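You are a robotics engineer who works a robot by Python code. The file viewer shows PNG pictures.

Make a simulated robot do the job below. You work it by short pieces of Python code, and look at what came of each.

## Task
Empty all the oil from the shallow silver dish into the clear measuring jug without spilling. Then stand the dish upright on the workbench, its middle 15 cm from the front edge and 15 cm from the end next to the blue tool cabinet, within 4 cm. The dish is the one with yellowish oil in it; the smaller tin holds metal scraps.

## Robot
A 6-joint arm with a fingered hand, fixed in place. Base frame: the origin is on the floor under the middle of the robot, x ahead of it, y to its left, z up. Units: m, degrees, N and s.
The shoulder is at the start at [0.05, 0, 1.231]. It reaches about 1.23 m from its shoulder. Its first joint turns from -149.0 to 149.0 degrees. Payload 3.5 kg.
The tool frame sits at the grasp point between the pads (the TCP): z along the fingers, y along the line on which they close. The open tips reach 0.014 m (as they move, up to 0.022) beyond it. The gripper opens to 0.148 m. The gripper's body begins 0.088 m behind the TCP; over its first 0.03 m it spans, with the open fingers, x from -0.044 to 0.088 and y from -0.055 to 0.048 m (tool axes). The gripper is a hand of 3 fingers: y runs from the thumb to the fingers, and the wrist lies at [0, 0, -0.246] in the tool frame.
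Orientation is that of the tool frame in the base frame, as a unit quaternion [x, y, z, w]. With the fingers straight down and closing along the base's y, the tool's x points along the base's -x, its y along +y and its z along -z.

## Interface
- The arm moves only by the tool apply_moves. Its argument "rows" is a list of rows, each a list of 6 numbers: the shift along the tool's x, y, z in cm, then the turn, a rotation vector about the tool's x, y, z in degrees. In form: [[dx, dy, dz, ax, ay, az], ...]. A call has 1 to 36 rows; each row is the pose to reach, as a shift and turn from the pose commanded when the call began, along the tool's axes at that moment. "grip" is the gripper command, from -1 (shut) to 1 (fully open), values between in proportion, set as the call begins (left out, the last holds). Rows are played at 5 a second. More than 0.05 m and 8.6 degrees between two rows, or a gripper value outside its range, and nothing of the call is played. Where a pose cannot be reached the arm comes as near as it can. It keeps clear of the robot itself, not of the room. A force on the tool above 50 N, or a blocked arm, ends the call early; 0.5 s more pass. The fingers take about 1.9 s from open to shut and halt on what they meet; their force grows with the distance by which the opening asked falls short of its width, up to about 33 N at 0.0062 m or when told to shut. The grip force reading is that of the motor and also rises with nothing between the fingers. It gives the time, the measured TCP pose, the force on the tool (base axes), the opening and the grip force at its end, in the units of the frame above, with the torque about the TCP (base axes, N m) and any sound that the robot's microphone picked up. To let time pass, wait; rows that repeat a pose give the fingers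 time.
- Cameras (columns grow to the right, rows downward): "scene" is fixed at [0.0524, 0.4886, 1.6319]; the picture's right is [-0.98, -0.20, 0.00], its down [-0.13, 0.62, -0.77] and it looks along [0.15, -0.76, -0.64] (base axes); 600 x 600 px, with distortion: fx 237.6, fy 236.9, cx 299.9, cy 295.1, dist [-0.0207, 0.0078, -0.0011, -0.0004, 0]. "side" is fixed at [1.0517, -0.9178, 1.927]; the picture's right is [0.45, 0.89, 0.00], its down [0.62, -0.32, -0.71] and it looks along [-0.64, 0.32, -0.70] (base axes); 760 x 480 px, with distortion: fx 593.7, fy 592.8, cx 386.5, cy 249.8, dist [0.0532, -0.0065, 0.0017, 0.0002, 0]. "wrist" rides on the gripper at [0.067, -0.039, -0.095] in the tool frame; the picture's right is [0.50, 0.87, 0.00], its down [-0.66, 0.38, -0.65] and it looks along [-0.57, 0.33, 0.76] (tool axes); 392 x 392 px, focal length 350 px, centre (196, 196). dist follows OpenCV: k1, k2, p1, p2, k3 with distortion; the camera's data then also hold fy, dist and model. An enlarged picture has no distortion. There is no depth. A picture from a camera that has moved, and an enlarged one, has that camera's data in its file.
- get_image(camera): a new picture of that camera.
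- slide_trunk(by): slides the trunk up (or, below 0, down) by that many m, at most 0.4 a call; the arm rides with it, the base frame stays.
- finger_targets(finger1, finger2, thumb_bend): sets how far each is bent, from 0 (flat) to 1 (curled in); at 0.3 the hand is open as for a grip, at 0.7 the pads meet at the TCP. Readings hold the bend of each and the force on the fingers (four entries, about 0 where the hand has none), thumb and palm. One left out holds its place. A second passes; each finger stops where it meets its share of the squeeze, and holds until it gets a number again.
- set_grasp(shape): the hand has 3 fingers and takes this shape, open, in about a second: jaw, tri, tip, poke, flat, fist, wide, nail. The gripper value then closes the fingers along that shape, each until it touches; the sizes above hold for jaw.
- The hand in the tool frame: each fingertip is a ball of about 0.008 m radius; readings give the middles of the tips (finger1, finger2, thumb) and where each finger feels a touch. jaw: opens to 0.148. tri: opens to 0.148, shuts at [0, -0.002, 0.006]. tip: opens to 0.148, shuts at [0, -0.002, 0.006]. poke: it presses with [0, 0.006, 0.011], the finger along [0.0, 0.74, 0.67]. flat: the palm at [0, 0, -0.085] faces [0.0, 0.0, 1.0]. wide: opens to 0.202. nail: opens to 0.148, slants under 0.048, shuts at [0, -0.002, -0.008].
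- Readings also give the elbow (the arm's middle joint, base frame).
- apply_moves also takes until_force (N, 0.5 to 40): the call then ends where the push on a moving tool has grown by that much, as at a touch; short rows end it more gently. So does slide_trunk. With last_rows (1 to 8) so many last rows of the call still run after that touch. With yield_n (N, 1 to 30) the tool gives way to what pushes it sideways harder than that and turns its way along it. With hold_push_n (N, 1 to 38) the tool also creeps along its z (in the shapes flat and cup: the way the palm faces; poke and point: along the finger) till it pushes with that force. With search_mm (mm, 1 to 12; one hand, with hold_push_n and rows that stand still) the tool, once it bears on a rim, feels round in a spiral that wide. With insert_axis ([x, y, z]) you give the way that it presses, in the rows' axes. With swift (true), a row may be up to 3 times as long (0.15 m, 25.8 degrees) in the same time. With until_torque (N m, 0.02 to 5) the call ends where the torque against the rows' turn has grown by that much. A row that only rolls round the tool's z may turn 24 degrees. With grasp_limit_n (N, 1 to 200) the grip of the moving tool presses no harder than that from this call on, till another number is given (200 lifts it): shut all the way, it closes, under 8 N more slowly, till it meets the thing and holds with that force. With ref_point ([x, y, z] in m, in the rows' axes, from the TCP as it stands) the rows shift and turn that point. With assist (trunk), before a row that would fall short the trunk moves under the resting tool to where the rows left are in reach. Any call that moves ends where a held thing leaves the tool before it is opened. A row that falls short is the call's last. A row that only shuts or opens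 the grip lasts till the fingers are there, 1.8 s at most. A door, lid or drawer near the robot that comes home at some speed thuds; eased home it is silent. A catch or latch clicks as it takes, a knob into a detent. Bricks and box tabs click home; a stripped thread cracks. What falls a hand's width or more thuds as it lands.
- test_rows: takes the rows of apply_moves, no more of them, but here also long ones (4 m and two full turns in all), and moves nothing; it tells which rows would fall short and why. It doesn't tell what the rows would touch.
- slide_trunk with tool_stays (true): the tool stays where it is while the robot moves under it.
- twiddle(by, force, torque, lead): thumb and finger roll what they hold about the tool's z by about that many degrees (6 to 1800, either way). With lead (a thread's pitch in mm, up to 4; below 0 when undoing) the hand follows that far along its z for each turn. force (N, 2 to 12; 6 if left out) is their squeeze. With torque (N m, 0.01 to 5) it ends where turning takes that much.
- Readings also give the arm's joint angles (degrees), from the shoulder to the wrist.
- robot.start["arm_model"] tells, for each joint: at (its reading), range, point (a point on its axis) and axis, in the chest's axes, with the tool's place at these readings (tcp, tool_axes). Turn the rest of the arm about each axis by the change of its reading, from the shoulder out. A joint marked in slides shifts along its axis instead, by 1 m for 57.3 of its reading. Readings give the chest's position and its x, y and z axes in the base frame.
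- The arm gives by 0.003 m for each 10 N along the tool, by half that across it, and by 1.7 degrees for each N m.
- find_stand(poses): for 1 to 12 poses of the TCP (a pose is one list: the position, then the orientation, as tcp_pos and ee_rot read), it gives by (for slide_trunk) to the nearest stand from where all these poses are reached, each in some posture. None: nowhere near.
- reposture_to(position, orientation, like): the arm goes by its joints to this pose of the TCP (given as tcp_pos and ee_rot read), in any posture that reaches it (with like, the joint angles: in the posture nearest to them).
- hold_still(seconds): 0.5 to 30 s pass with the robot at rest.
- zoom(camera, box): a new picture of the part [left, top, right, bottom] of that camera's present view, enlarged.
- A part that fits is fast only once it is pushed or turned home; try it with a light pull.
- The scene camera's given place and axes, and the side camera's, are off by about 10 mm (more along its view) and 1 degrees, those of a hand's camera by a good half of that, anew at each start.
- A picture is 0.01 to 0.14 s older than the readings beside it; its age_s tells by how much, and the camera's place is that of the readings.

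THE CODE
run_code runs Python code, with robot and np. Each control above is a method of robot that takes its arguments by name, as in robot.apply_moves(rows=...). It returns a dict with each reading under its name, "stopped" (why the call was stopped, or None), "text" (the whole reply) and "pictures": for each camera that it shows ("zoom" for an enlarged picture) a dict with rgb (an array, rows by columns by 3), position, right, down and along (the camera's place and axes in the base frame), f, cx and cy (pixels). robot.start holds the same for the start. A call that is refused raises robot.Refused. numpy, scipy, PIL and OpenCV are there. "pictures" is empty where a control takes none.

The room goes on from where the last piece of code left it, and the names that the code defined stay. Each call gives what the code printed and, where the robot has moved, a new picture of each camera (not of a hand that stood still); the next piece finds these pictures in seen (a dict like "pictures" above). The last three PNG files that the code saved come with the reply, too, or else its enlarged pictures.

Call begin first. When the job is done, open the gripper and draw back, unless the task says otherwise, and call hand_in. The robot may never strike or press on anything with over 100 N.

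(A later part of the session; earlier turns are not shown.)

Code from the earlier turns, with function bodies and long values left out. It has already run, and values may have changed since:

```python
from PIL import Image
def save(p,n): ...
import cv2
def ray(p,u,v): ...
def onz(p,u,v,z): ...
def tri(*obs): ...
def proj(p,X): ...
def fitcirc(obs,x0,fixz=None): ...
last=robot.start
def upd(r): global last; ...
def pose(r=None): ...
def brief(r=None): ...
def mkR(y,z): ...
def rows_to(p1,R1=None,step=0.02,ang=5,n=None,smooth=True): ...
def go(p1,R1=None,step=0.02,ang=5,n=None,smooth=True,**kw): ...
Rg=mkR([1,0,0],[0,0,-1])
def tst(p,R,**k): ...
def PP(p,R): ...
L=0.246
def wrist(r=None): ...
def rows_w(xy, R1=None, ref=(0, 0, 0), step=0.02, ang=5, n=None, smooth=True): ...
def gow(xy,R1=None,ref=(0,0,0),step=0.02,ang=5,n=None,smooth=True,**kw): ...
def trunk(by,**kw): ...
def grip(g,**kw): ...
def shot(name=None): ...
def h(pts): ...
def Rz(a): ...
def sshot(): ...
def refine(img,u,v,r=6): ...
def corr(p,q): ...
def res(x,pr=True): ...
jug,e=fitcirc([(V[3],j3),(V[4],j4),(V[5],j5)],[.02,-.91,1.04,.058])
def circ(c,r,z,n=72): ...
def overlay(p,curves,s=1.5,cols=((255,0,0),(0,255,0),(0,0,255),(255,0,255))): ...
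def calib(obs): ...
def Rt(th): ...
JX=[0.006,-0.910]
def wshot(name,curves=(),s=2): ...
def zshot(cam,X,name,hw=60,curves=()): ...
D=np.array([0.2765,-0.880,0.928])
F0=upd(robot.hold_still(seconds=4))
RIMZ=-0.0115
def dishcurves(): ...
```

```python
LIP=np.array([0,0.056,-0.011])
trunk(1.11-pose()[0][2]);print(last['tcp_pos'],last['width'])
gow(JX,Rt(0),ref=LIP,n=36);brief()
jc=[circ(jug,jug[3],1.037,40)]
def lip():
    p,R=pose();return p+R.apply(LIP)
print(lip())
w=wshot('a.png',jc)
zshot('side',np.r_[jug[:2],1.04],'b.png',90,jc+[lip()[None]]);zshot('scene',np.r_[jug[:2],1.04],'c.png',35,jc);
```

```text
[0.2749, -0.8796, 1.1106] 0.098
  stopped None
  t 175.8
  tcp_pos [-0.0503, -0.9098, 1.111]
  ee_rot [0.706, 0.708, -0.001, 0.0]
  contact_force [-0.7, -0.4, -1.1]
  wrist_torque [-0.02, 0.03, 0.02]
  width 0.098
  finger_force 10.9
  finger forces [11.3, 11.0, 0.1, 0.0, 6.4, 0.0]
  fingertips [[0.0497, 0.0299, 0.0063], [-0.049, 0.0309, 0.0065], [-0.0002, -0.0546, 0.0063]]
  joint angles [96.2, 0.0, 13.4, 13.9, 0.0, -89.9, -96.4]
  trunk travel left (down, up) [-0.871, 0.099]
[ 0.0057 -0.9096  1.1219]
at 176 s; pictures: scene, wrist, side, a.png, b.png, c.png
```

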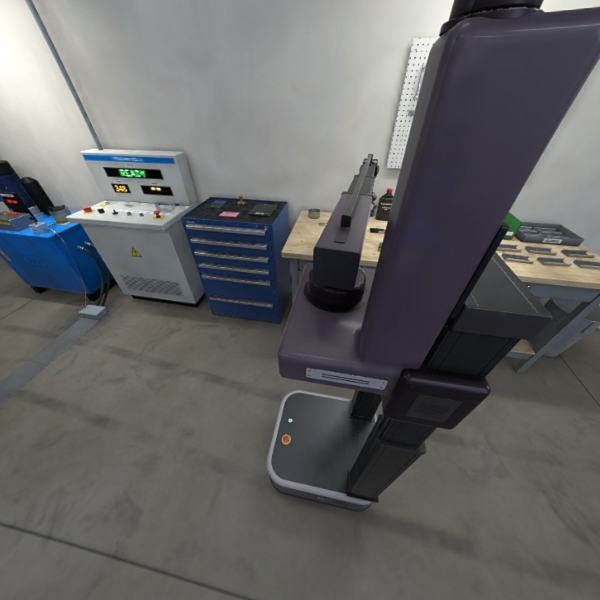

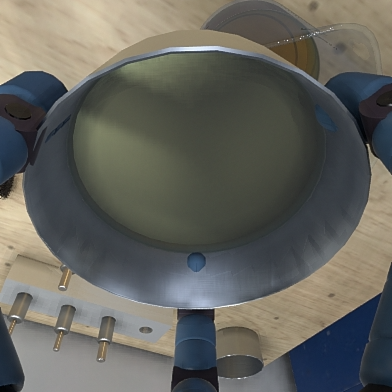

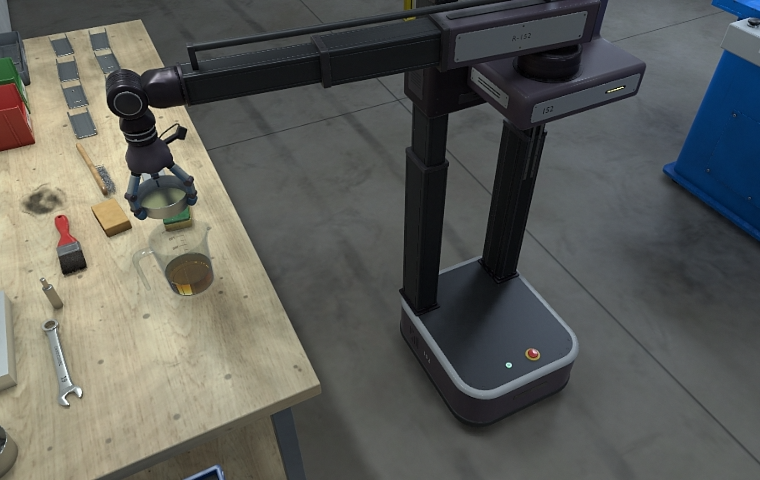

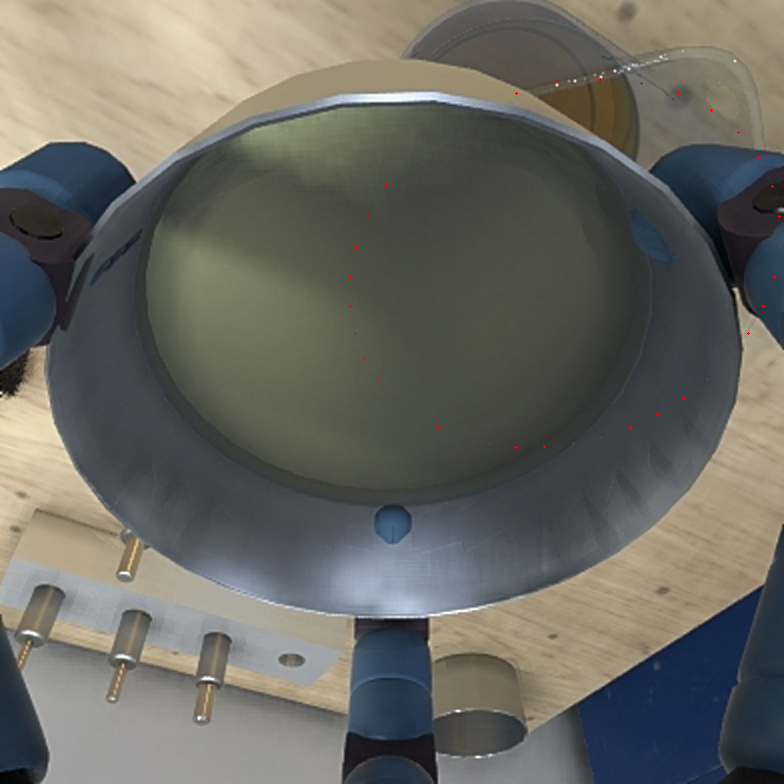

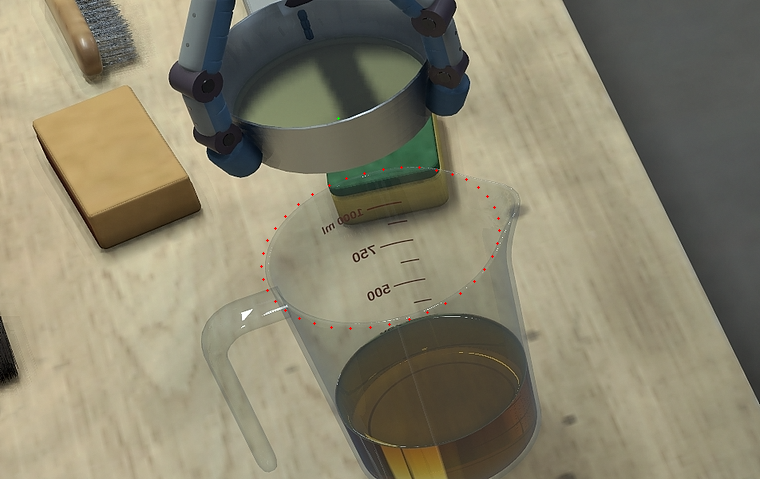

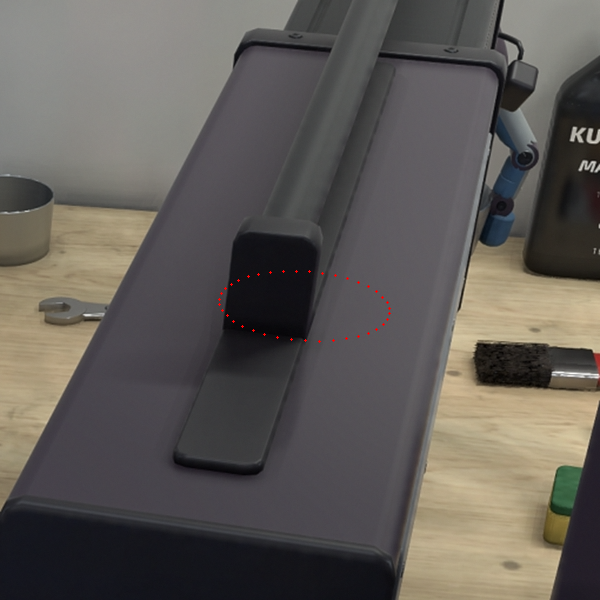

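```python
from scipy.spatial import cKDTree
JZ=1.038
jp=np.vstack([circ(jug,0.0605-0.06*k,JZ-k,120) for k in np.arange(0,0.06,0.005)]+[np.array([[0.0,y,JZ]]) for y in np.arange(-0.85,-0.832,0.003)]+[np.array([[0.016,y,JZ-0.002]]) for y in np.arange(-1.015,-0.97,0.003)])
T=cKDTree(jp)
hp=[];hr=[]
for t in np.linspace(0,1,8):
    c=circ([0,0.001],0.0553-0.0075*t,-0.011+0.035*t,90);hp+=list(c);hr+=[0]*90
for r in np.arange(0,0.047,0.004):
    c=circ([0,0.001],r,0.024,60);hp+=list(c);hr+=[0]*60
for a in (30,150,270):
    e=np.array([np.cos(np.radians(a)),np.sin(np.radians(a)),0])
    for rad,z in [(0.058,0.006),(0.06,-0.004),(0.062,-0.012),(0.063,-0.025),(0.064,-0.04),(0.055,-0.055),(0.045,-0.07),(0.037,-0.085)]:
        hp.append(e*rad+[0,0,z]);hr.append(0.011)
for z in np.arange(-0.085,-0.25,-0.01):
    c=circ([0,0],0.05,z,60);hp+=list(c);hr+=[0]*60
hp=np.array(hp);hr=np.array(hr)
def clear(th,lz,xy=JX):
    X=Rt(th).apply(hp-LIP)+np.r_[xy,lz];return (T.query(X)[0]-hr).min()
for th in (20,25,30,40,50,60,70,80,90,100,110,120):print(th,[round(clear(th,JZ+hh),3) for hh in (0.02,0.025,0.03,0.035,0.04)])
upd(robot.hold_still(seconds=4));print(last['finger forces'],last['fingertips'],last['touch'])
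gow(JX,Rt(20),ref=LIP,ang=1.5);print(lip())
trunk(JZ+0.038-lip()[2],until_force=4);print(lip());brief()
w=wshot('a.png',jc)
zshot('side',np.r_[jug[:2],1.04],'b.png',90,jc+[lip()[None]]);
```

```text
20 [np.float64(0.001), np.float64(0.003), np.float64(0.008), np.float64(0.012), np.float64(0.017)]
25 [np.float64(0.002), np.float64(0.006), np.float64(0.01), np.float64(0.015), np.float64(0.02)]
30 [np.float64(0.004), np.float64(0.009), np.float64(0.013), np.float64(0.018), np.float64(0.023)]
40 [np.float64(0.01), np.float64(0.014), np.float64(0.018), np.float64(0.023), np.float64(0.027)]
50 [np.float64(0.015), np.float64(0.019), np.float64(0.023), np.float64(0.028), np.float64(0.032)]
60 [np.float64(0.02), np.float64(0.024), np.float64(0.028), np.float64(0.033), np.float64(0.037)]
70 [np.float64(0.025), np.float64(0.029), np.float64(0.033), np.float64(0.038), np.float64(0.042)]
80 [np.float64(0.031), np.float64(0.035), np.float64(0.039), np.float64(0.043), np.float64(0.047)]
90 [np.float64(0.029), np.float64(0.033), np.float64(0.038), np.float64(0.043), np.float64(0.047)]
100 [np.float64(0.018), np.float64(0.022), np.float64(0.026), np.float64(0.03), np.float64(0.035)]
110 [np.float64(0.009), np.float64(0.011), np.float64(0.014), np.float64(0.018), np.float64(0.022)]
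120 [np.float64(0.006), np.float64(0.006), np.float64(0.005), np.float64(0.006), np.float64(0.01)]
[11.0, 11.2, 0.1, 0.0, 6.4, 0.0] [[0.0486, 0.03, 0.0061], [-0.049, 0.0309, 0.0065], [-0.0002, -0.0546, 0.0063]] [[0.0439, 0.0277, 0.0048], [-0.0433, 0.0294, 0.0052], [0.0007, -0.0519, -0.0155]]
[ 0.0061 -0.9116  1.1173]
[ 0.0072 -0.9102  1.0762]
  stopped None
  t 187.6
  tcp_pos [-0.0492, -0.9101, 1.0849]
  ee_rot [0.697, 0.696, -0.122, -0.122]
  contact_force [-0.3, 0.2, -1.7]
  wrist_torque [0.04, 0.01, -0.02]
  width 0.0981
  finger_force 10.8
  finger forces [10.8, 10.7, 0.1, 0.1, 5.8, 0.1]
  fingertips [[0.0493, 0.0302, 0.0058], [-0.049, 0.0309, 0.0065], [-0.0002, -0.0546, 0.0063]]
  joint angles [91.0, 0.0, 13.2, 13.7, -19.9, -89.5, -90.9]
  trunk travel left (down, up) [-0.83, 0.14]
at 188 s; pictures: scene, wrist, side, a.png, b.png
```

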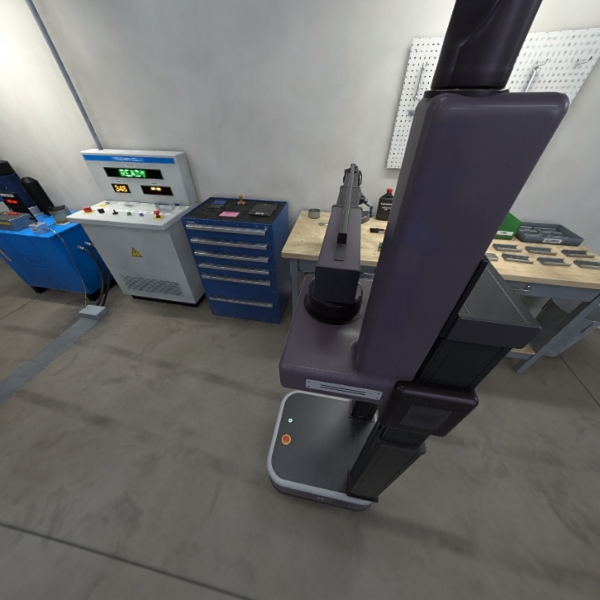

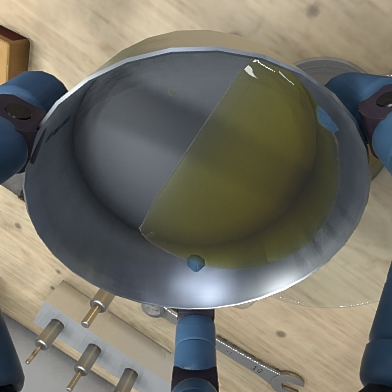

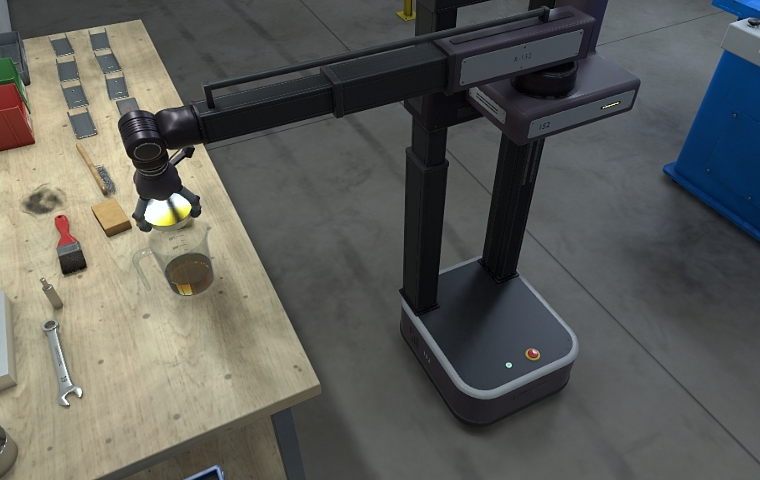

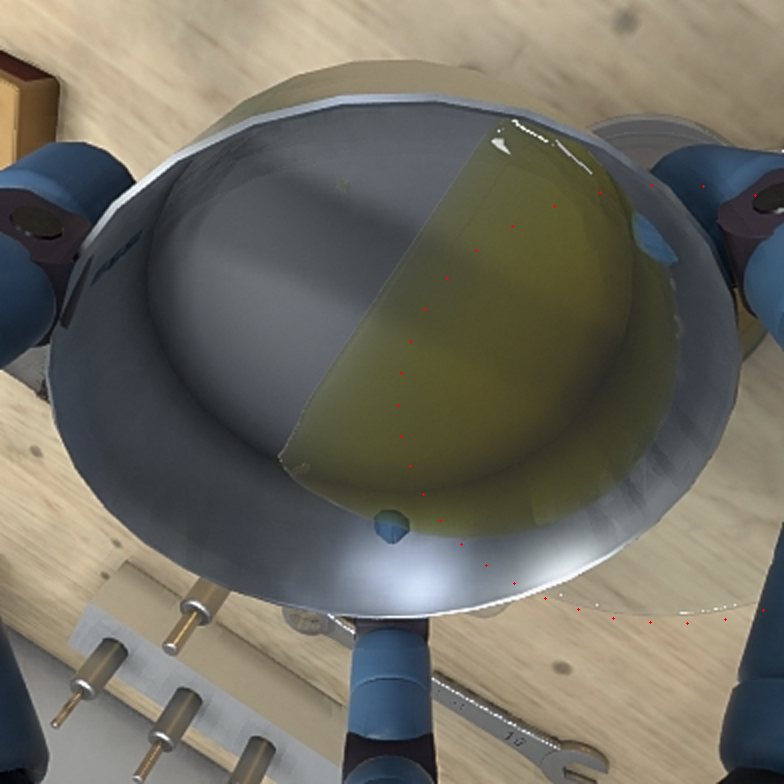

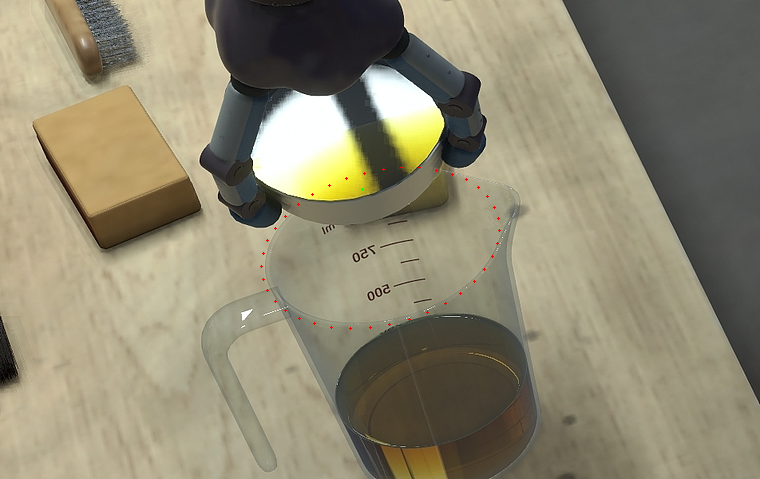

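```python
def hgt(th):return JZ+np.interp(th,[20,30,40,50,90,100,110],[0.038,0.032,0.027,0.023,0.022,0.028,0.036])
film=[]
def pourstep(th,wait=0.0,n=4):
    r=gow(JX,Rt(th),ref=LIP,n=n)
    if r['stopped']:raise Exception('stop')
    dz=hgt(th)-lip()[2]
    if abs(dz)>0.003:
        r=trunk(dz)
        if r['stopped']:raise Exception('stop')
    if wait:upd(robot.hold_still(seconds=wait))
    film.append((th,robot.get_image(camera='wrist')['pictures']['wrist']['rgb']))
    print(th,lip(),last['contact_force'],last['width'],last['finger forces'],last['t'])
    if last['width']<0.093:raise Exception('grip')
def strip(name,k=6):
    f=[cv2.putText(im.copy(),str(t),(8,24),0,0.8,(255,0,0),2) for t,im in film[-k:]]
    while len(f)%3:f.append(f[-1]*0)
    Image.fromarray(np.vstack([np.hstack(f[i:i+3]) for i in range(0,len(f),3)])).save(name)
for th in (24,28,31,33,35,37):pourstep(th,0.5)
strip('a.png')
zshot('side',np.r_[jug[:2],1.02],'b.png',90);
```

```text
24 [ 0.0051 -0.9111  1.0736] [-0.5, 0.2, -2.3] 0.0981 [10.8, 10.6, 0.0, 0.0, 5.9, 0.0] 191.1
28 [ 0.0055 -0.9086  1.0729] [0.1, 0.1, -1.1] 0.097 [10.9, 10.8, 0.0, 0.0, 10.6, 0.0] 194.2
31 [ 0.0067 -0.9102  1.0725] [0.6, -0.8, -1.7] 0.097 [10.9, 10.8, 0.1, 0.0, 10.6, 0.0] 196.2
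33 [ 0.0064 -0.9104  1.0683] [-0.9, -0.3, -1.7] 0.097 [10.9, 10.8, 0.1, 0.0, 10.5, 0.0] 199.4
35 [ 0.0056 -0.9094  1.0677] [0.7, -0.2, -1.7] 0.097 [11.0, 10.8, 0.0, 0.0, 10.5, 0.0] 202.6
37 [ 0.0056 -0.911   1.0664] [1.2, -1.0, -0.6] 0.0969 [10.8, 10.8, 0.0, 0.0, 10.5, 0.0] 205.7
at 208 s; pictures: scene, wrist, side, a.png, b.png
```

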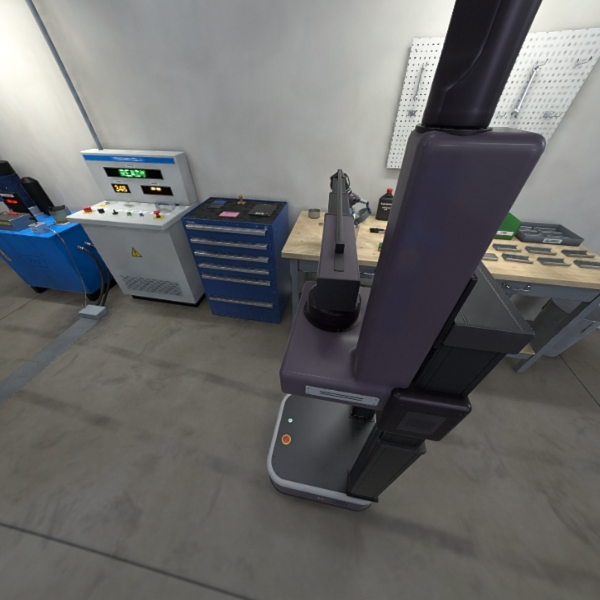

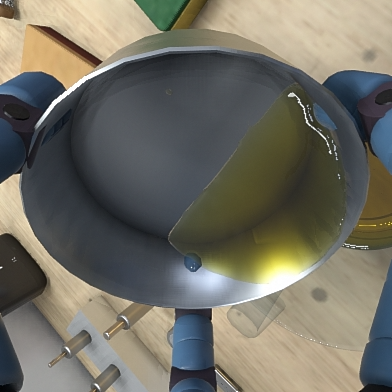

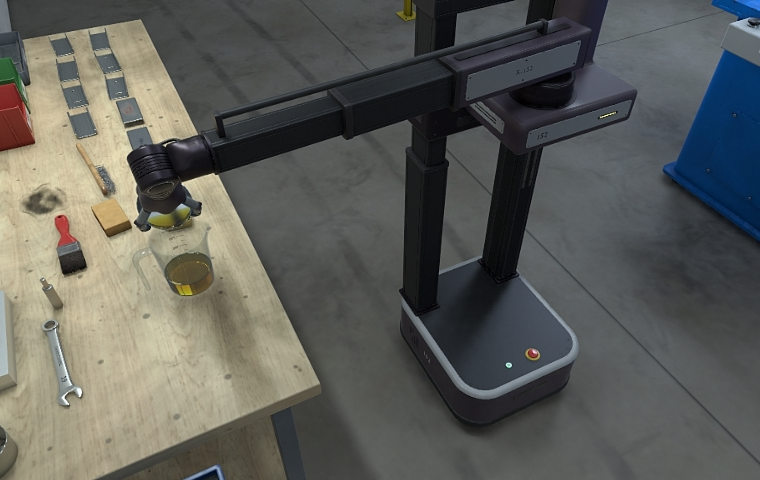

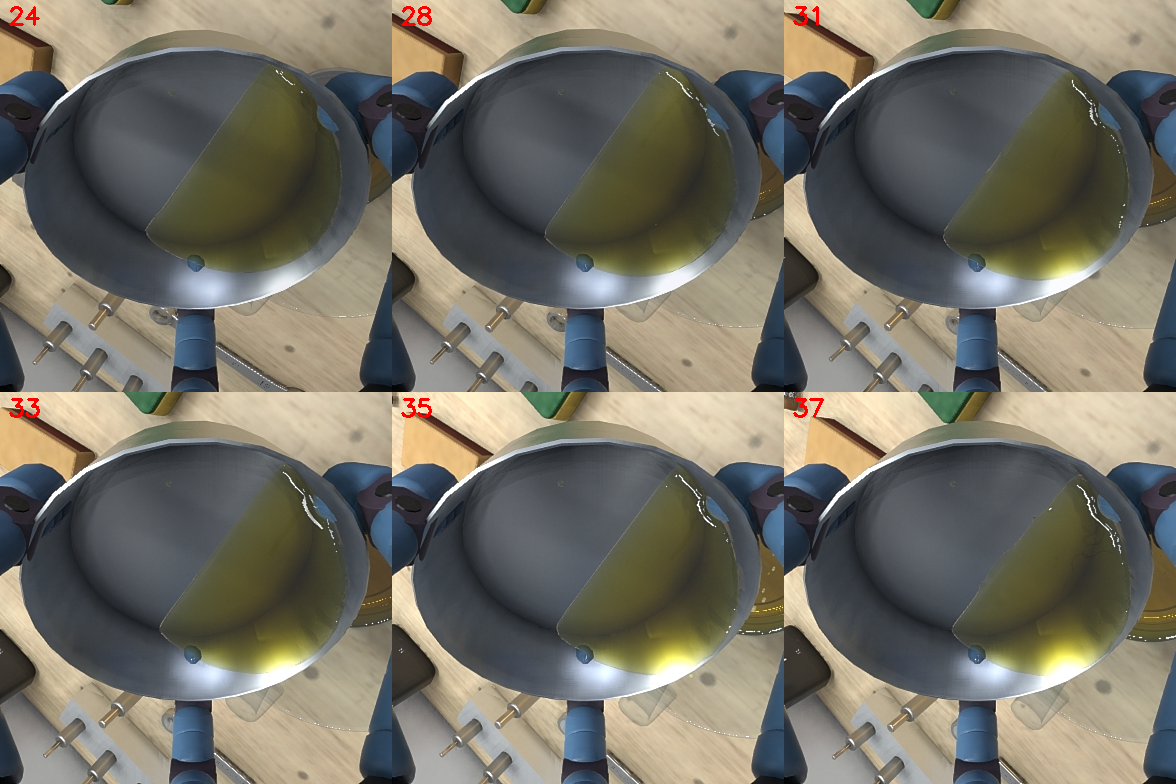

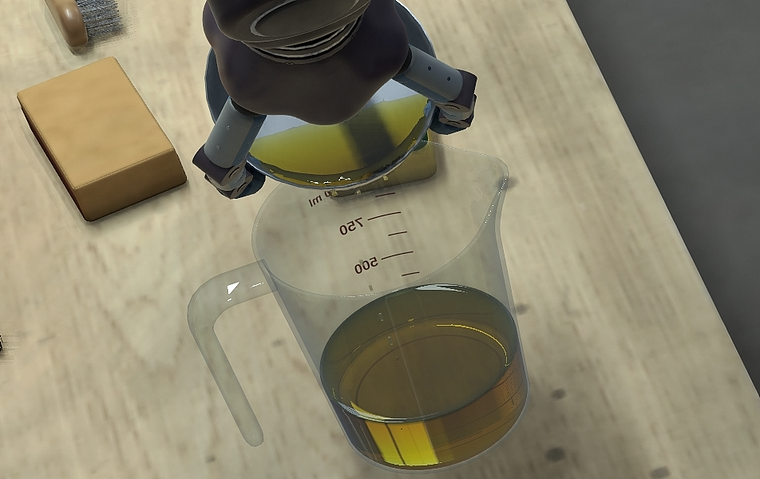

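```python
for th in (39,41,43.5,46):pourstep(th,0.5)
zshot('side',np.r_[jug[:2],1.0],'c.png',90);
for th in (49,52):pourstep(th,0.5)
strip('a.png')
zshot('side',np.r_[jug[:2],1.0],'b.png',110);
```

```text
39 [ 0.0069 -0.9089  1.0685] [-0.2, -0.9, -0.8] 0.0969 [11.0, 10.8, 0.0, 0.0, 10.4, 0.0] 211.9
41 [ 0.0059 -0.9109  1.0644] [-0.3, 0.4, 0.0] 0.0969 [11.0, 10.8, 0.1, 0.0, 10.5, 0.0] 215.8
43.5 [ 0.0059 -0.9103  1.0627] [-0.3, -0.7, -1.1] 0.0969 [11.1, 10.7, 0.1, 0.0, 10.4, 0.0] 219.4
46 [ 0.0061 -0.9103  1.0627] [0.1, -0.5, -1.4] 0.0977 [11.1, 11.3, 0.0, 0.0, 10.6, 0.0] 223.4
49 [ 0.0076 -0.9086  1.0613] [0.2, -0.2, -1.6] 0.0977 [12.0, 11.0, 0.1, 0.0, 10.9, 0.1] 226.9
52 [ 0.0047 -0.9102  1.0589] [0.1, 0.0, -0.4] 0.0973 [11.9, 11.6, 0.1, 0.0, 11.0, 0.0] 230.3
at 231 s; pictures: scene, wrist, side, c.png, a.png, b.png
```

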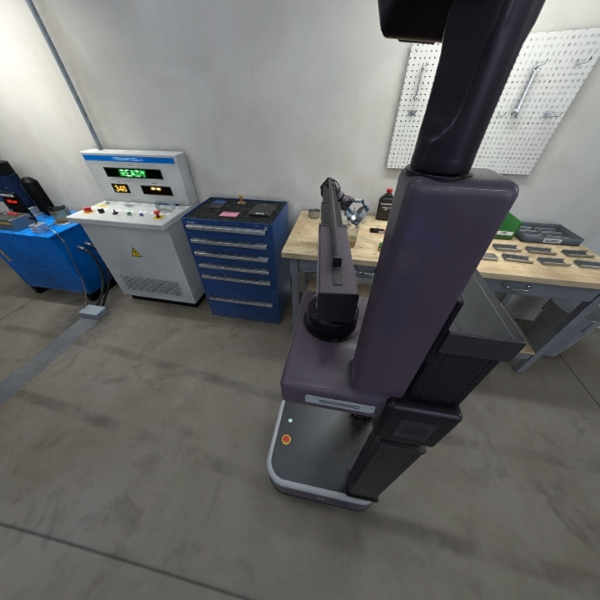

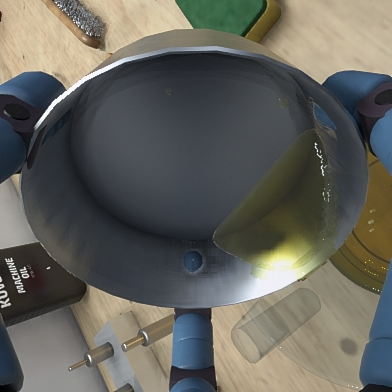

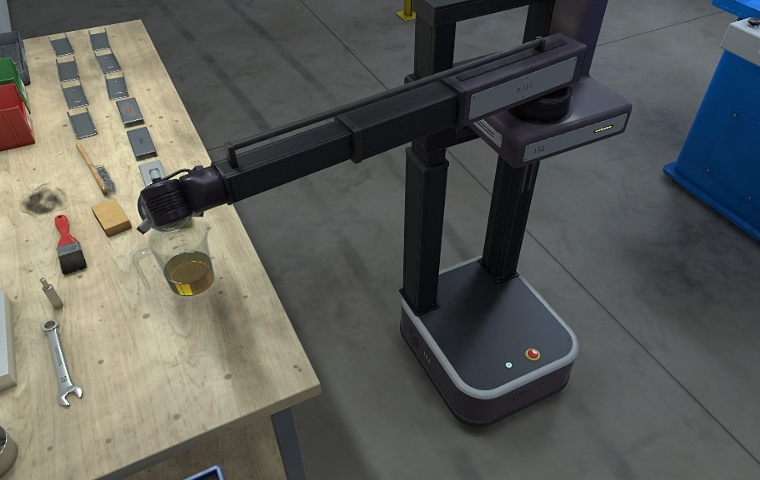

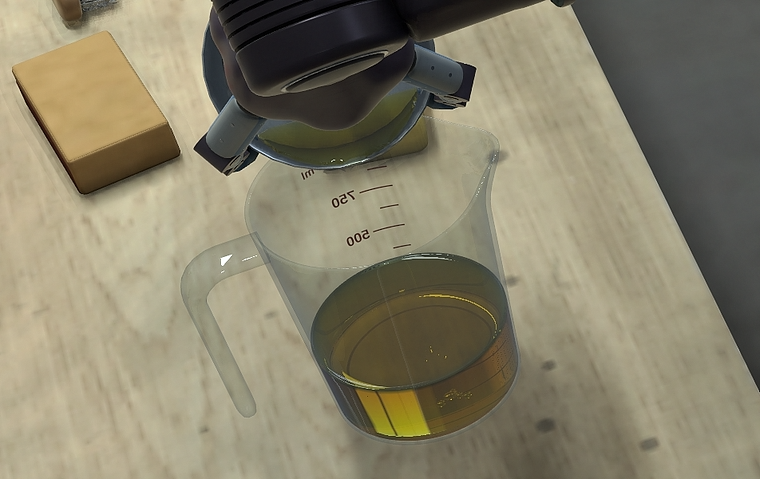

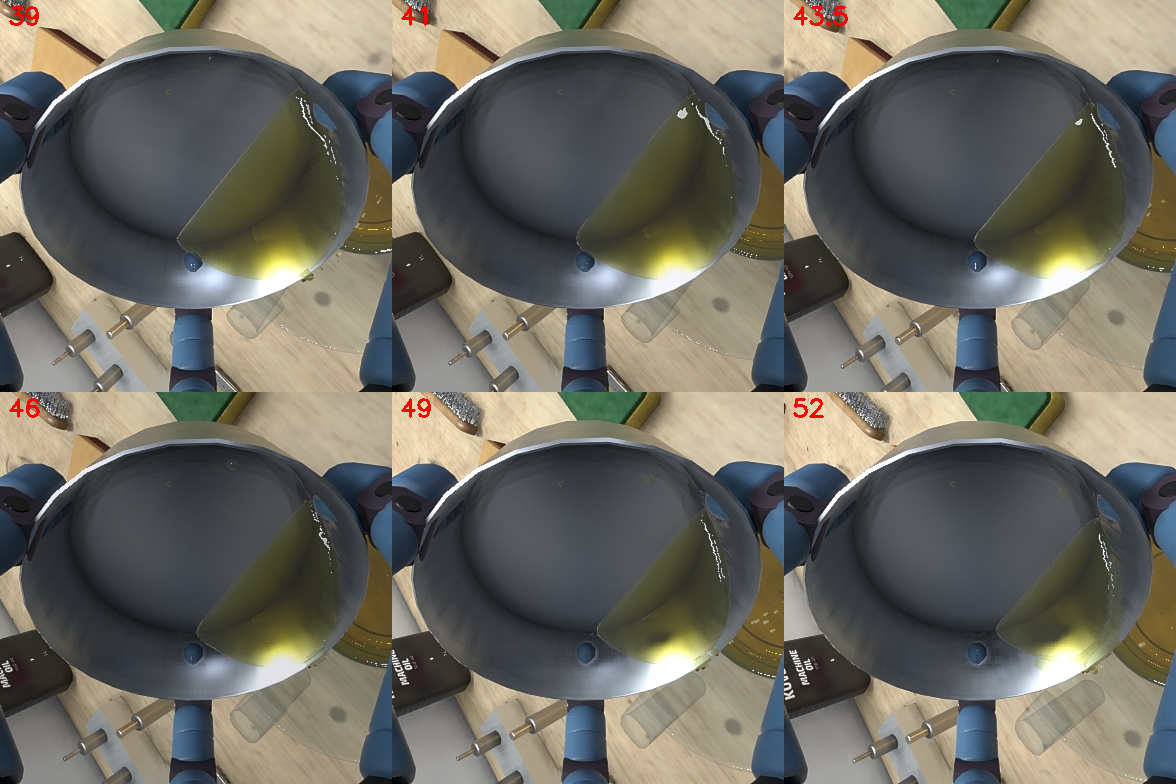

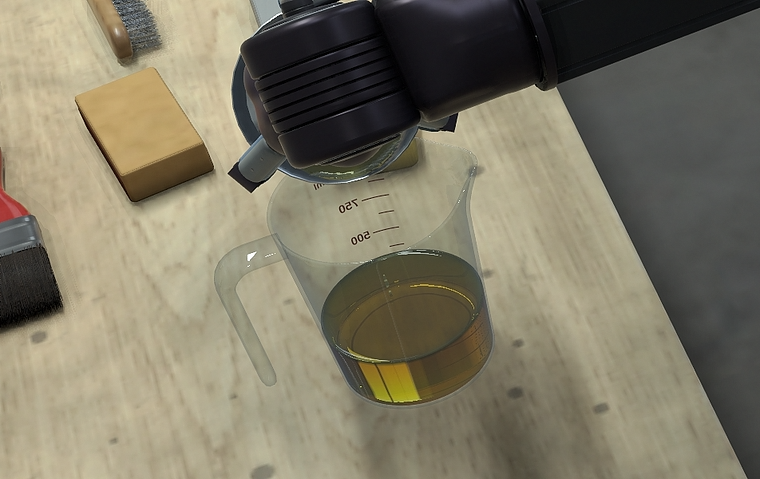

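```python
for th in (55,58,61,64,67,70,73,76,79,82,85):pourstep(th,0.5)
film2=film[-11::2];film+=film2
strip('a.png')
zshot('side',np.r_[jug[:2],1.0],'b.png',110);zshot('scene',np.r_[jug[:2],1.02],'c.png',30);
```

```text
55 [ 0.0045 -0.91    1.0598] [-0.4, -0.2, -0.7] 0.0973 [12.9, 11.1, 0.0, 0.1, 11.0, 0.0] 234.3
58 [ 0.0079 -0.9099  1.0602] [-0.4, 0.5, 0.1] 0.0973 [11.4, 11.9, 0.0, 0.1, 10.7, 0.1] 237.5
61 [ 0.0045 -0.9118  1.0601] [-0.6, 0.0, -0.6] 0.0972 [12.5, 11.3, 0.0, 0.1, 11.1, 0.1] 241.2
64 [ 0.006  -0.9088  1.0611] [0.1, -0.1, -0.2] 0.0972 [12.5, 11.4, 0.0, 0.1, 11.1, 0.0] 244.2
67 [ 0.0066 -0.9099  1.0608] [-0.2, 1.4, -1.2] 0.0972 [12.4, 11.3, 0.0, 0.0, 11.0, 0.1] 248.3
70 [ 0.0065 -0.9101  1.0602] [-0.2, 0.0, -1.1] 0.0972 [12.5, 11.3, 0.1, 0.0, 11.1, 0.0] 252.3
73 [ 0.0059 -0.9106  1.0608] [-0.7, 0.3, -1.0] 0.0972 [12.7, 11.6, 0.0, 0.0, 10.5, 0.0] 256.5
76 [ 0.0063 -0.9091  1.0603] [-0.8, 0.1, -0.6] 0.0972 [12.8, 11.6, 0.0, 0.0, 10.4, 0.1] 259.9
79 [ 0.0053 -0.9104  1.0605] [0.4, 0.0, -1.0] 0.0972 [12.8, 11.6, 0.0, 0.0, 10.6, 0.0] 264.2
82 [ 0.0073 -0.9108  1.061 ] [0.2, 0.5, 0.1] 0.0972 [12.7, 11.5, 0.0, 0.0, 10.4, 0.1] 268.3
85 [ 0.0064 -0.9103  1.0613] [-1.2, -0.3, -0.7] 0.0973 [12.7, 11.1, 0.1, 0.1, 11.2, 0.0] 271.7
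at 272 s; pictures: scene, wrist, side, a.png, b.png, c.png
```

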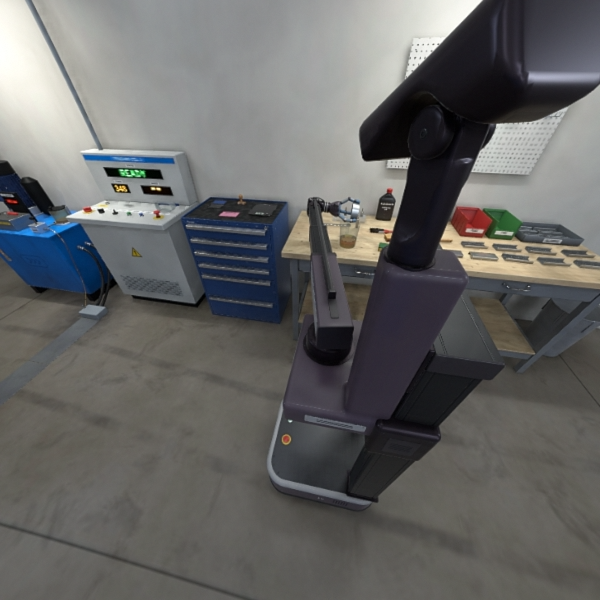

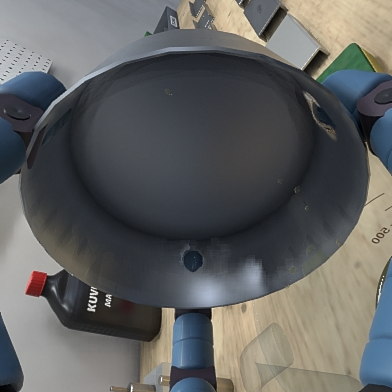

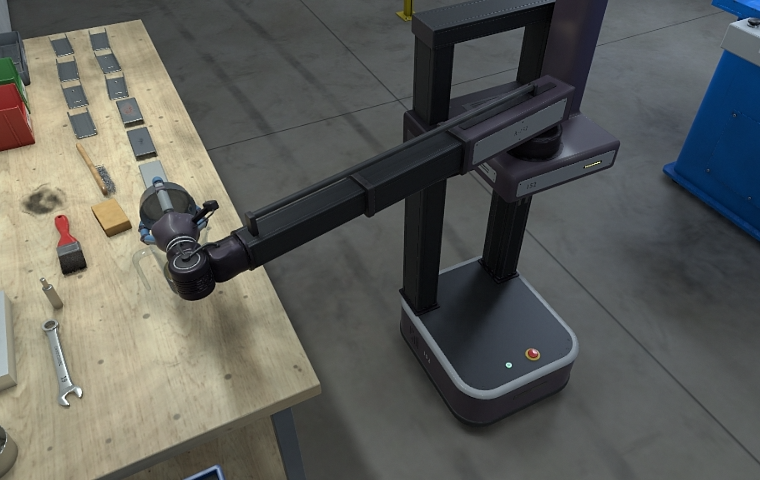

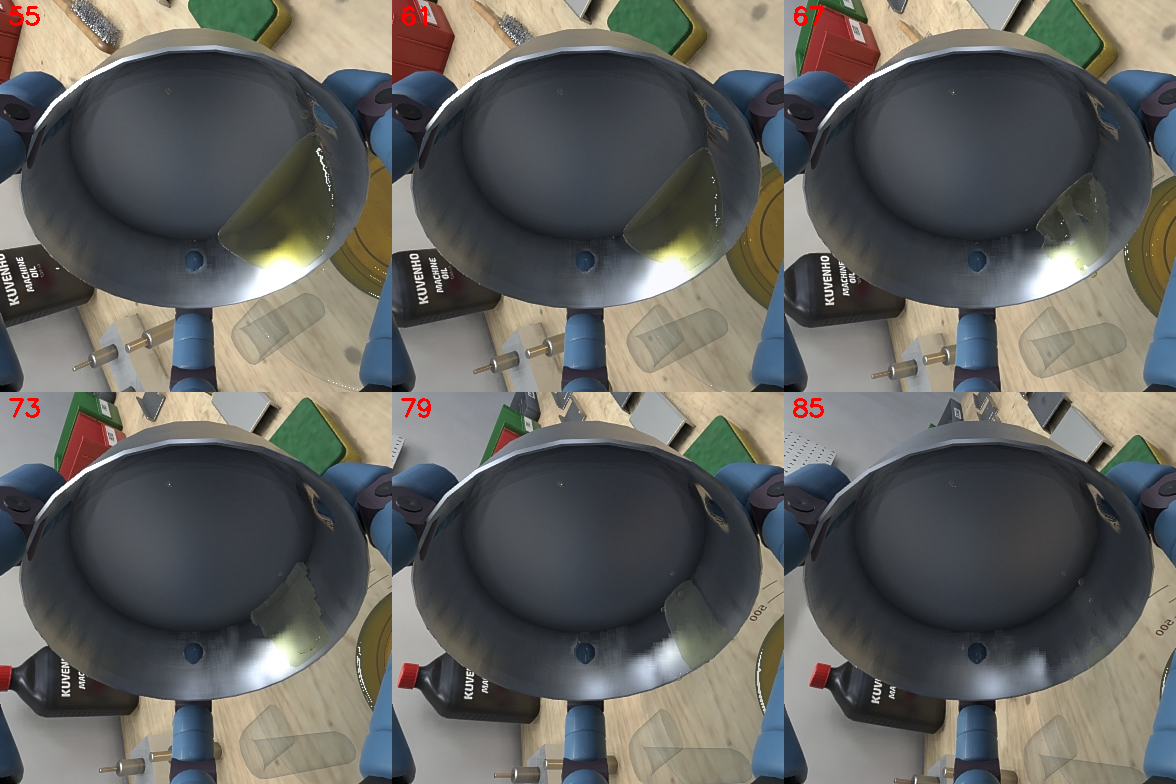

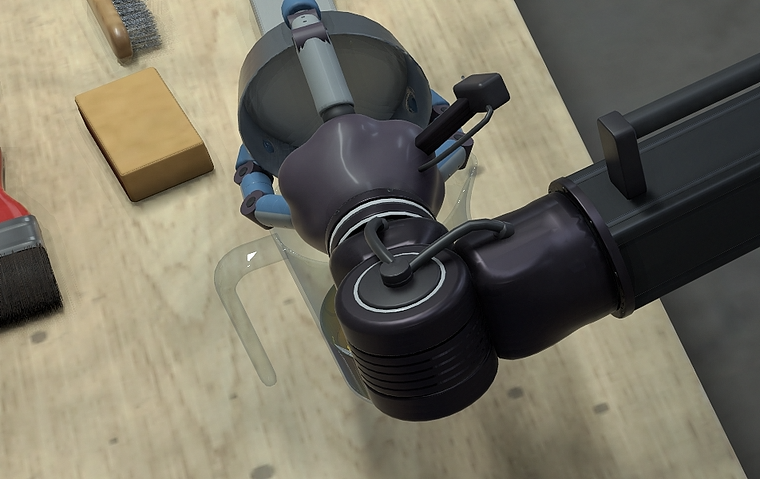

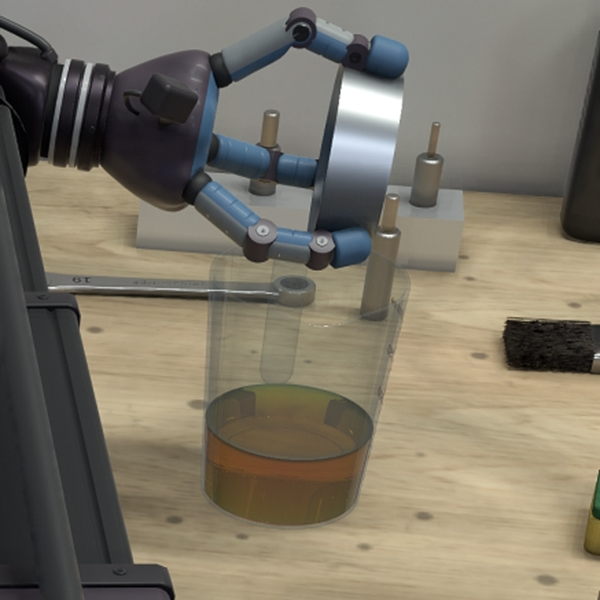

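```python
for th in (88,91,94,97,100,103,106,108):pourstep(th,0.5)
upd(robot.hold_still(seconds=12))
upd(robot.apply_moves(rows=[[0]*6]*20));print(last['mean force'])
wshot('a.png')
zshot('scene',np.r_[jug[0]+0.04,jug[1],1.02],'c.png',35);
```

```text
88 [ 0.0048 -0.9101  1.06  ] [-1.1, 0.7, -0.9] 0.0973 [12.6, 11.5, 0.1, 0.0, 10.8, 0.0] 275.0
91 [ 0.0079 -0.9096  1.0611] [0.4, 0.2, -1.1] 0.0973 [12.5, 11.6, 0.0, 0.2, 10.8, 0.0] 278.0
94 [ 0.0042 -0.9115  1.0625] [-0.7, 0.3, -1.2] 0.0973 [12.5, 11.9, 0.0, 0.0, 10.4, 0.1] 281.2
97 [ 0.0062 -0.9083  1.0643] [0.3, -0.2, -0.3] 0.0973 [12.6, 11.9, 0.0, 0.1, 10.4, 0.0] 284.4
100 [ 0.0059 -0.9109  1.0659] [0.1, 0.1, -1.5] 0.0973 [12.5, 11.8, 0.1, 0.0, 10.4, 0.0] 286.9
103 [ 0.0064 -0.9102  1.0682] [0.0, 0.4, -0.1] 0.0973 [12.9, 11.4, 0.0, 0.0, 10.6, 0.1] 289.3
106 [ 0.0053 -0.9083  1.0706] [-0.9, 0.3, -1.5] 0.0973 [12.5, 11.9, 0.0, 0.1, 10.2, 0.1] 291.9
108 [ 0.0065 -0.9115  1.0721] [-0.2, 0.3, -1.8] 0.0973 [12.6, 11.7, 0.0, 0.0, 10.3, 0.0] 294.3
[0.05, 0.04, -0.87]
at 310 s; pictures: scene, wrist, side, a.png, c.png
```

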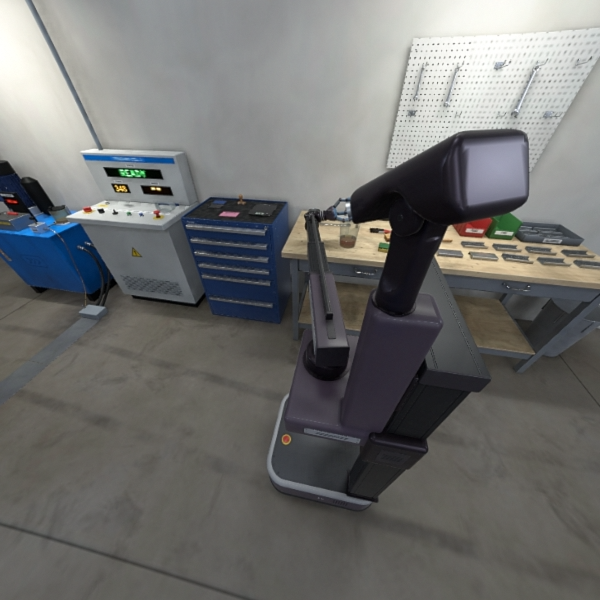

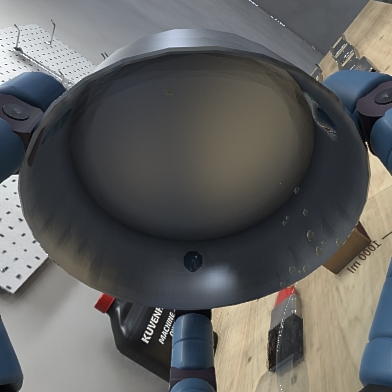

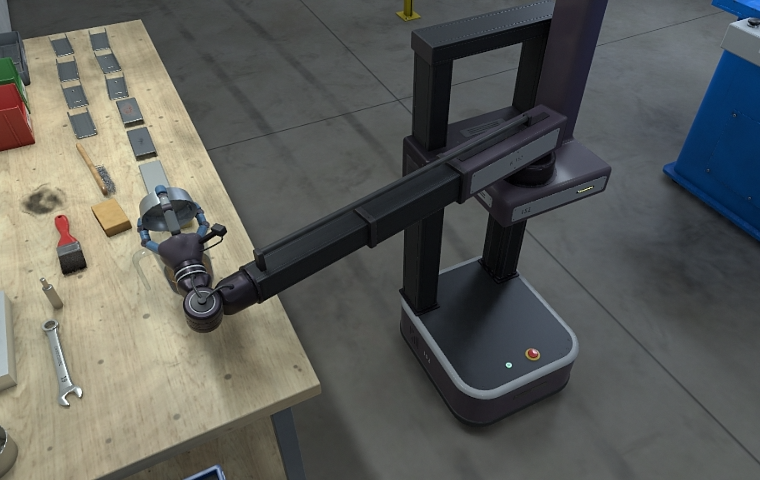

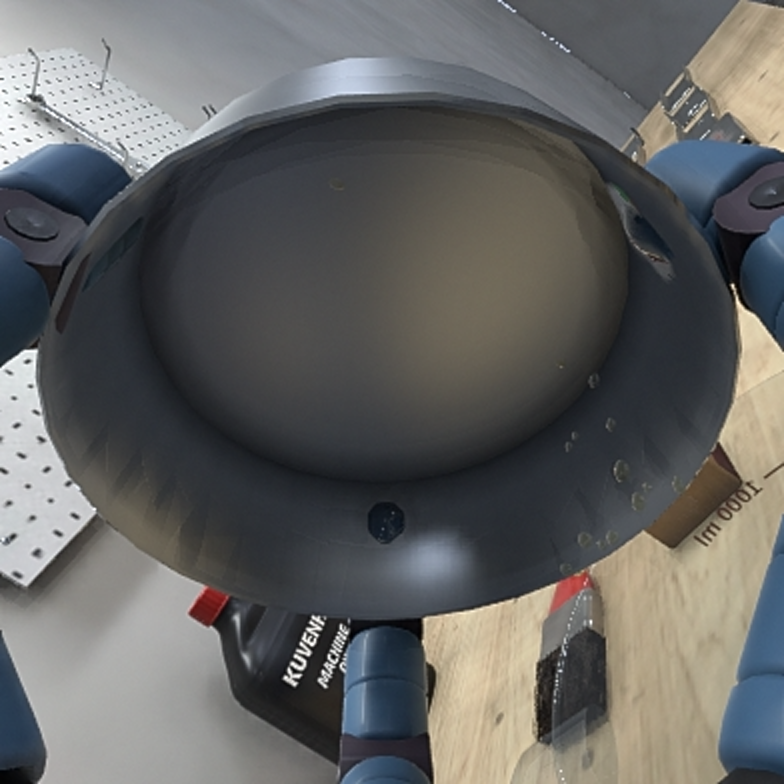

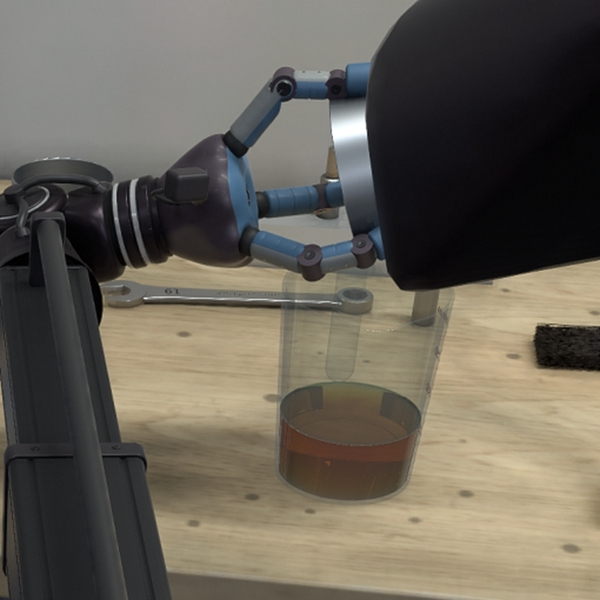

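```python
JX2=[0.014,-0.910]
def hgt(th):return JZ+np.interp(th,[20,30,40,50,90,100,110,122],[0.038,0.032,0.027,0.023,0.022,0.028,0.036,0.052])
print([(th,round(float(clear(th,hgt(th),JX2)),3)) for th in (108,111,114,117,120,122)])
JX=JX2
for th in (111,114,117,120,122):pourstep(th,0.0)
print(wrist())
def wz(name):
    p=robot.zoom(camera='wrist',box=[230,160,380,310])['pictures']['zoom'];return p['rgb']
a=wz(0);upd(robot.hold_still(seconds=15));b=wz(0);upd(robot.hold_still(seconds=15));c=wz(0)
Image.fromarray(np.hstack([a,b,c])).save('a.png')
```

```text
[(108, 0.025), (111, 0.024), (114, 0.023), (117, 0.022), (120, 0.022), (122, 0.021)]
111 [ 0.0149 -0.9091  1.0766] [0.7, -0.5, -0.8] 0.0964 [12.4, 10.4, 0.0, 0.0, 9.5, 0.1] 312.3
114 [ 0.0126 -0.9099  1.0804] [-0.6, -0.3, -1.1] 0.0964 [12.5, 10.5, 0.0, 0.1, 9.6, 0.0] 314.5
117 [ 0.0144 -0.9089  1.0834] [0.2, -1.0, -1.3] 0.0968 [11.6, 10.8, 0.0, 0.1, 9.4, 0.0] 316.6
120 [ 0.0154 -0.9108  1.0872] [0.2, -0.4, -0.7] 0.0968 [12.6, 10.4, 0.0, 0.0, 9.6, 0.0] 318.6
122 [ 0.0123 -0.911   1.0909] [-0.3, 0.2, -0.8] 0.097 [11.9, 11.0, 0.0, 0.0, 9.5, 0.1] 320.5
[ 0.2408 -0.9098  1.0125]
at 351 s; pictures: scene, wrist, side, a.png
```

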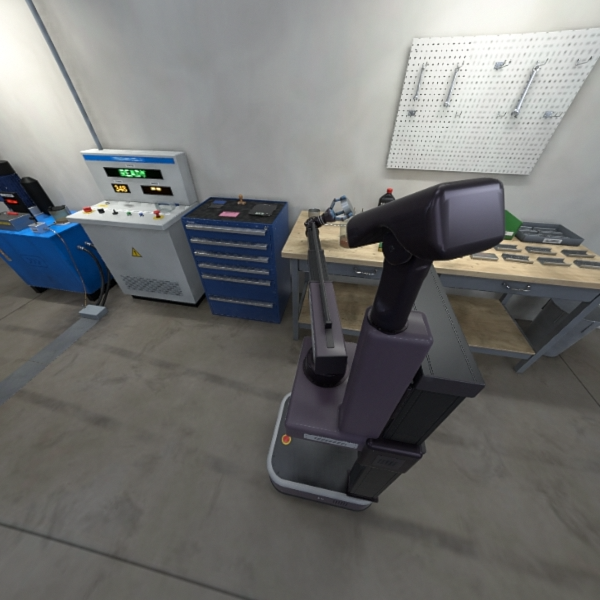

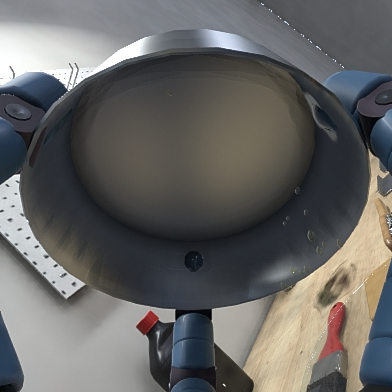

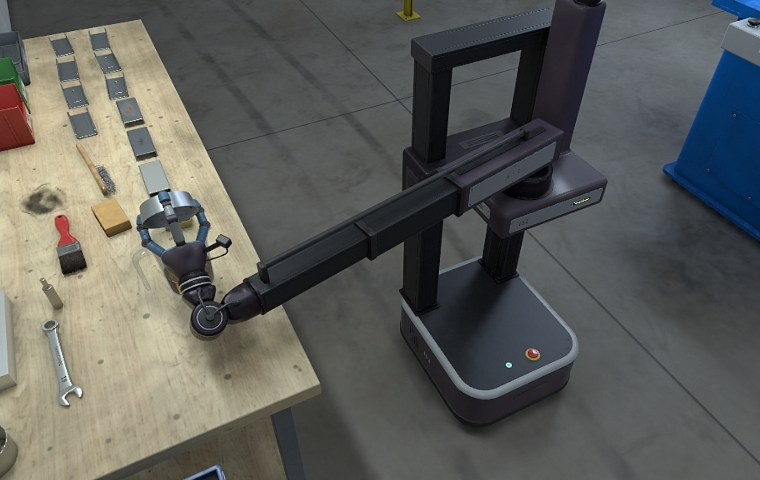

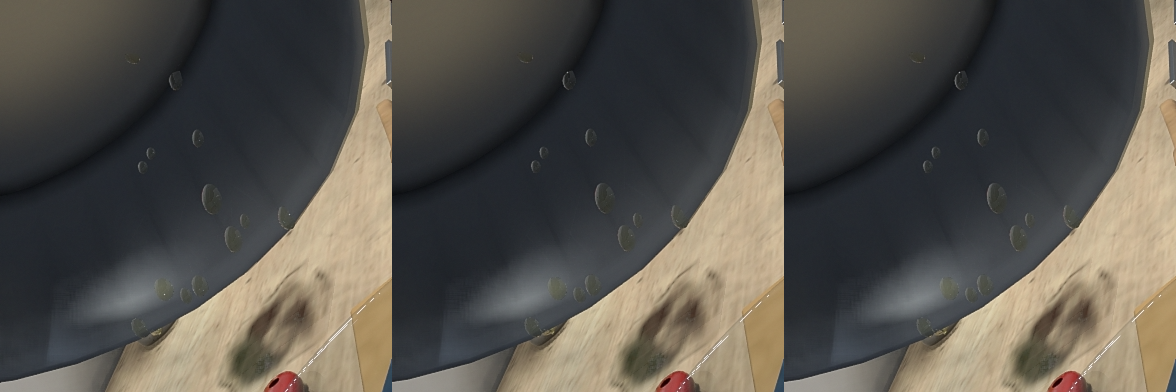

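```python
JX=[0.008,-0.910]
for th in (114,106,98,90,82,74,65,55,43,28,12,0):
    lz_next=wrist()[2]+Rt(th).apply(LIP+[0,0,L])[2]
    want=JZ+np.interp(th,[0,30,60,100,122],[0.075,0.06,0.045,0.045,0.055])
    if want-lz_next>0.002:
        r=trunk(want-lz_next)
        if r['stopped']:break
    r=gow(JX,Rt(th),ref=LIP,ang=2.5)
    print(th,lip(),last['contact_force'],last['width'])
    if r['stopped']:break
brief()
wshot('a.png');zshot('side',np.r_[jug[:2],1.0],'b.png',110);
```

```text
114 [ 0.007  -0.9094  1.0892] [-0.4, 0.2, -1.5] 0.0971
106 [ 0.009  -0.9097  1.0856] [0.1, 0.3, -1.2] 0.0971
98 [ 0.006  -0.9099  1.0834] [-0.2, 1.1, -0.2] 0.0971
90 [ 0.0082 -0.9073  1.0833] [-0.9, 0.4, -1.1] 0.0971
82 [ 0.0076 -0.9105  1.0816] [0.6, 0.4, -0.2] 0.0971
74 [ 0.0086 -0.9096  1.0845] [0.5, 0.2, -0.8] 0.097
65 [ 0.0074 -0.9105  1.0817] [-0.1, 0.1, -1.1] 0.097
55 [ 0.0075 -0.9098  1.0864] [0.3, 0.4, -0.2] 0.097
43 [ 0.0062 -0.9111  1.0926] [0.4, -0.1, -1.2] 0.097
28 [ 0.0086 -0.9101  1.0991] [-0.2, 0.4, 0.2] 0.097
12 [ 0.0088 -0.91    1.1072] [-0.9, 0.4, -0.4] 0.097
0 [ 0.0089 -0.9109  1.1137] [-0.7, -0.1, -1.1] 0.0962
  stopped None
  t 381.8
  tcp_pos [-0.0471, -0.9111, 1.1029]
  ee_rot [0.706, 0.708, -0.002, -0.001]
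  contact_force [-0.7, -0.1, -1.1]
  wrist_torque [0.01, -0.01, 0.01]
  width 0.0962
  finger_force 11.3
  finger forces [11.8, 10.9, 0.0, 0.2, 9.7, 0.0]
  fingertips [[0.0482, 0.029, 0.0057], [-0.0487, 0.0291, 0.0062], [-0.0002, -0.0546, 0.0063]]
  joint angles [96.1, 0.0, 13.4, 13.8, -0.2, -89.8, -96.2]
  trunk travel left (down, up) [-0.863, 0.107]
at 382 s; pictures: scene, wrist, side, a.png, b.png
```

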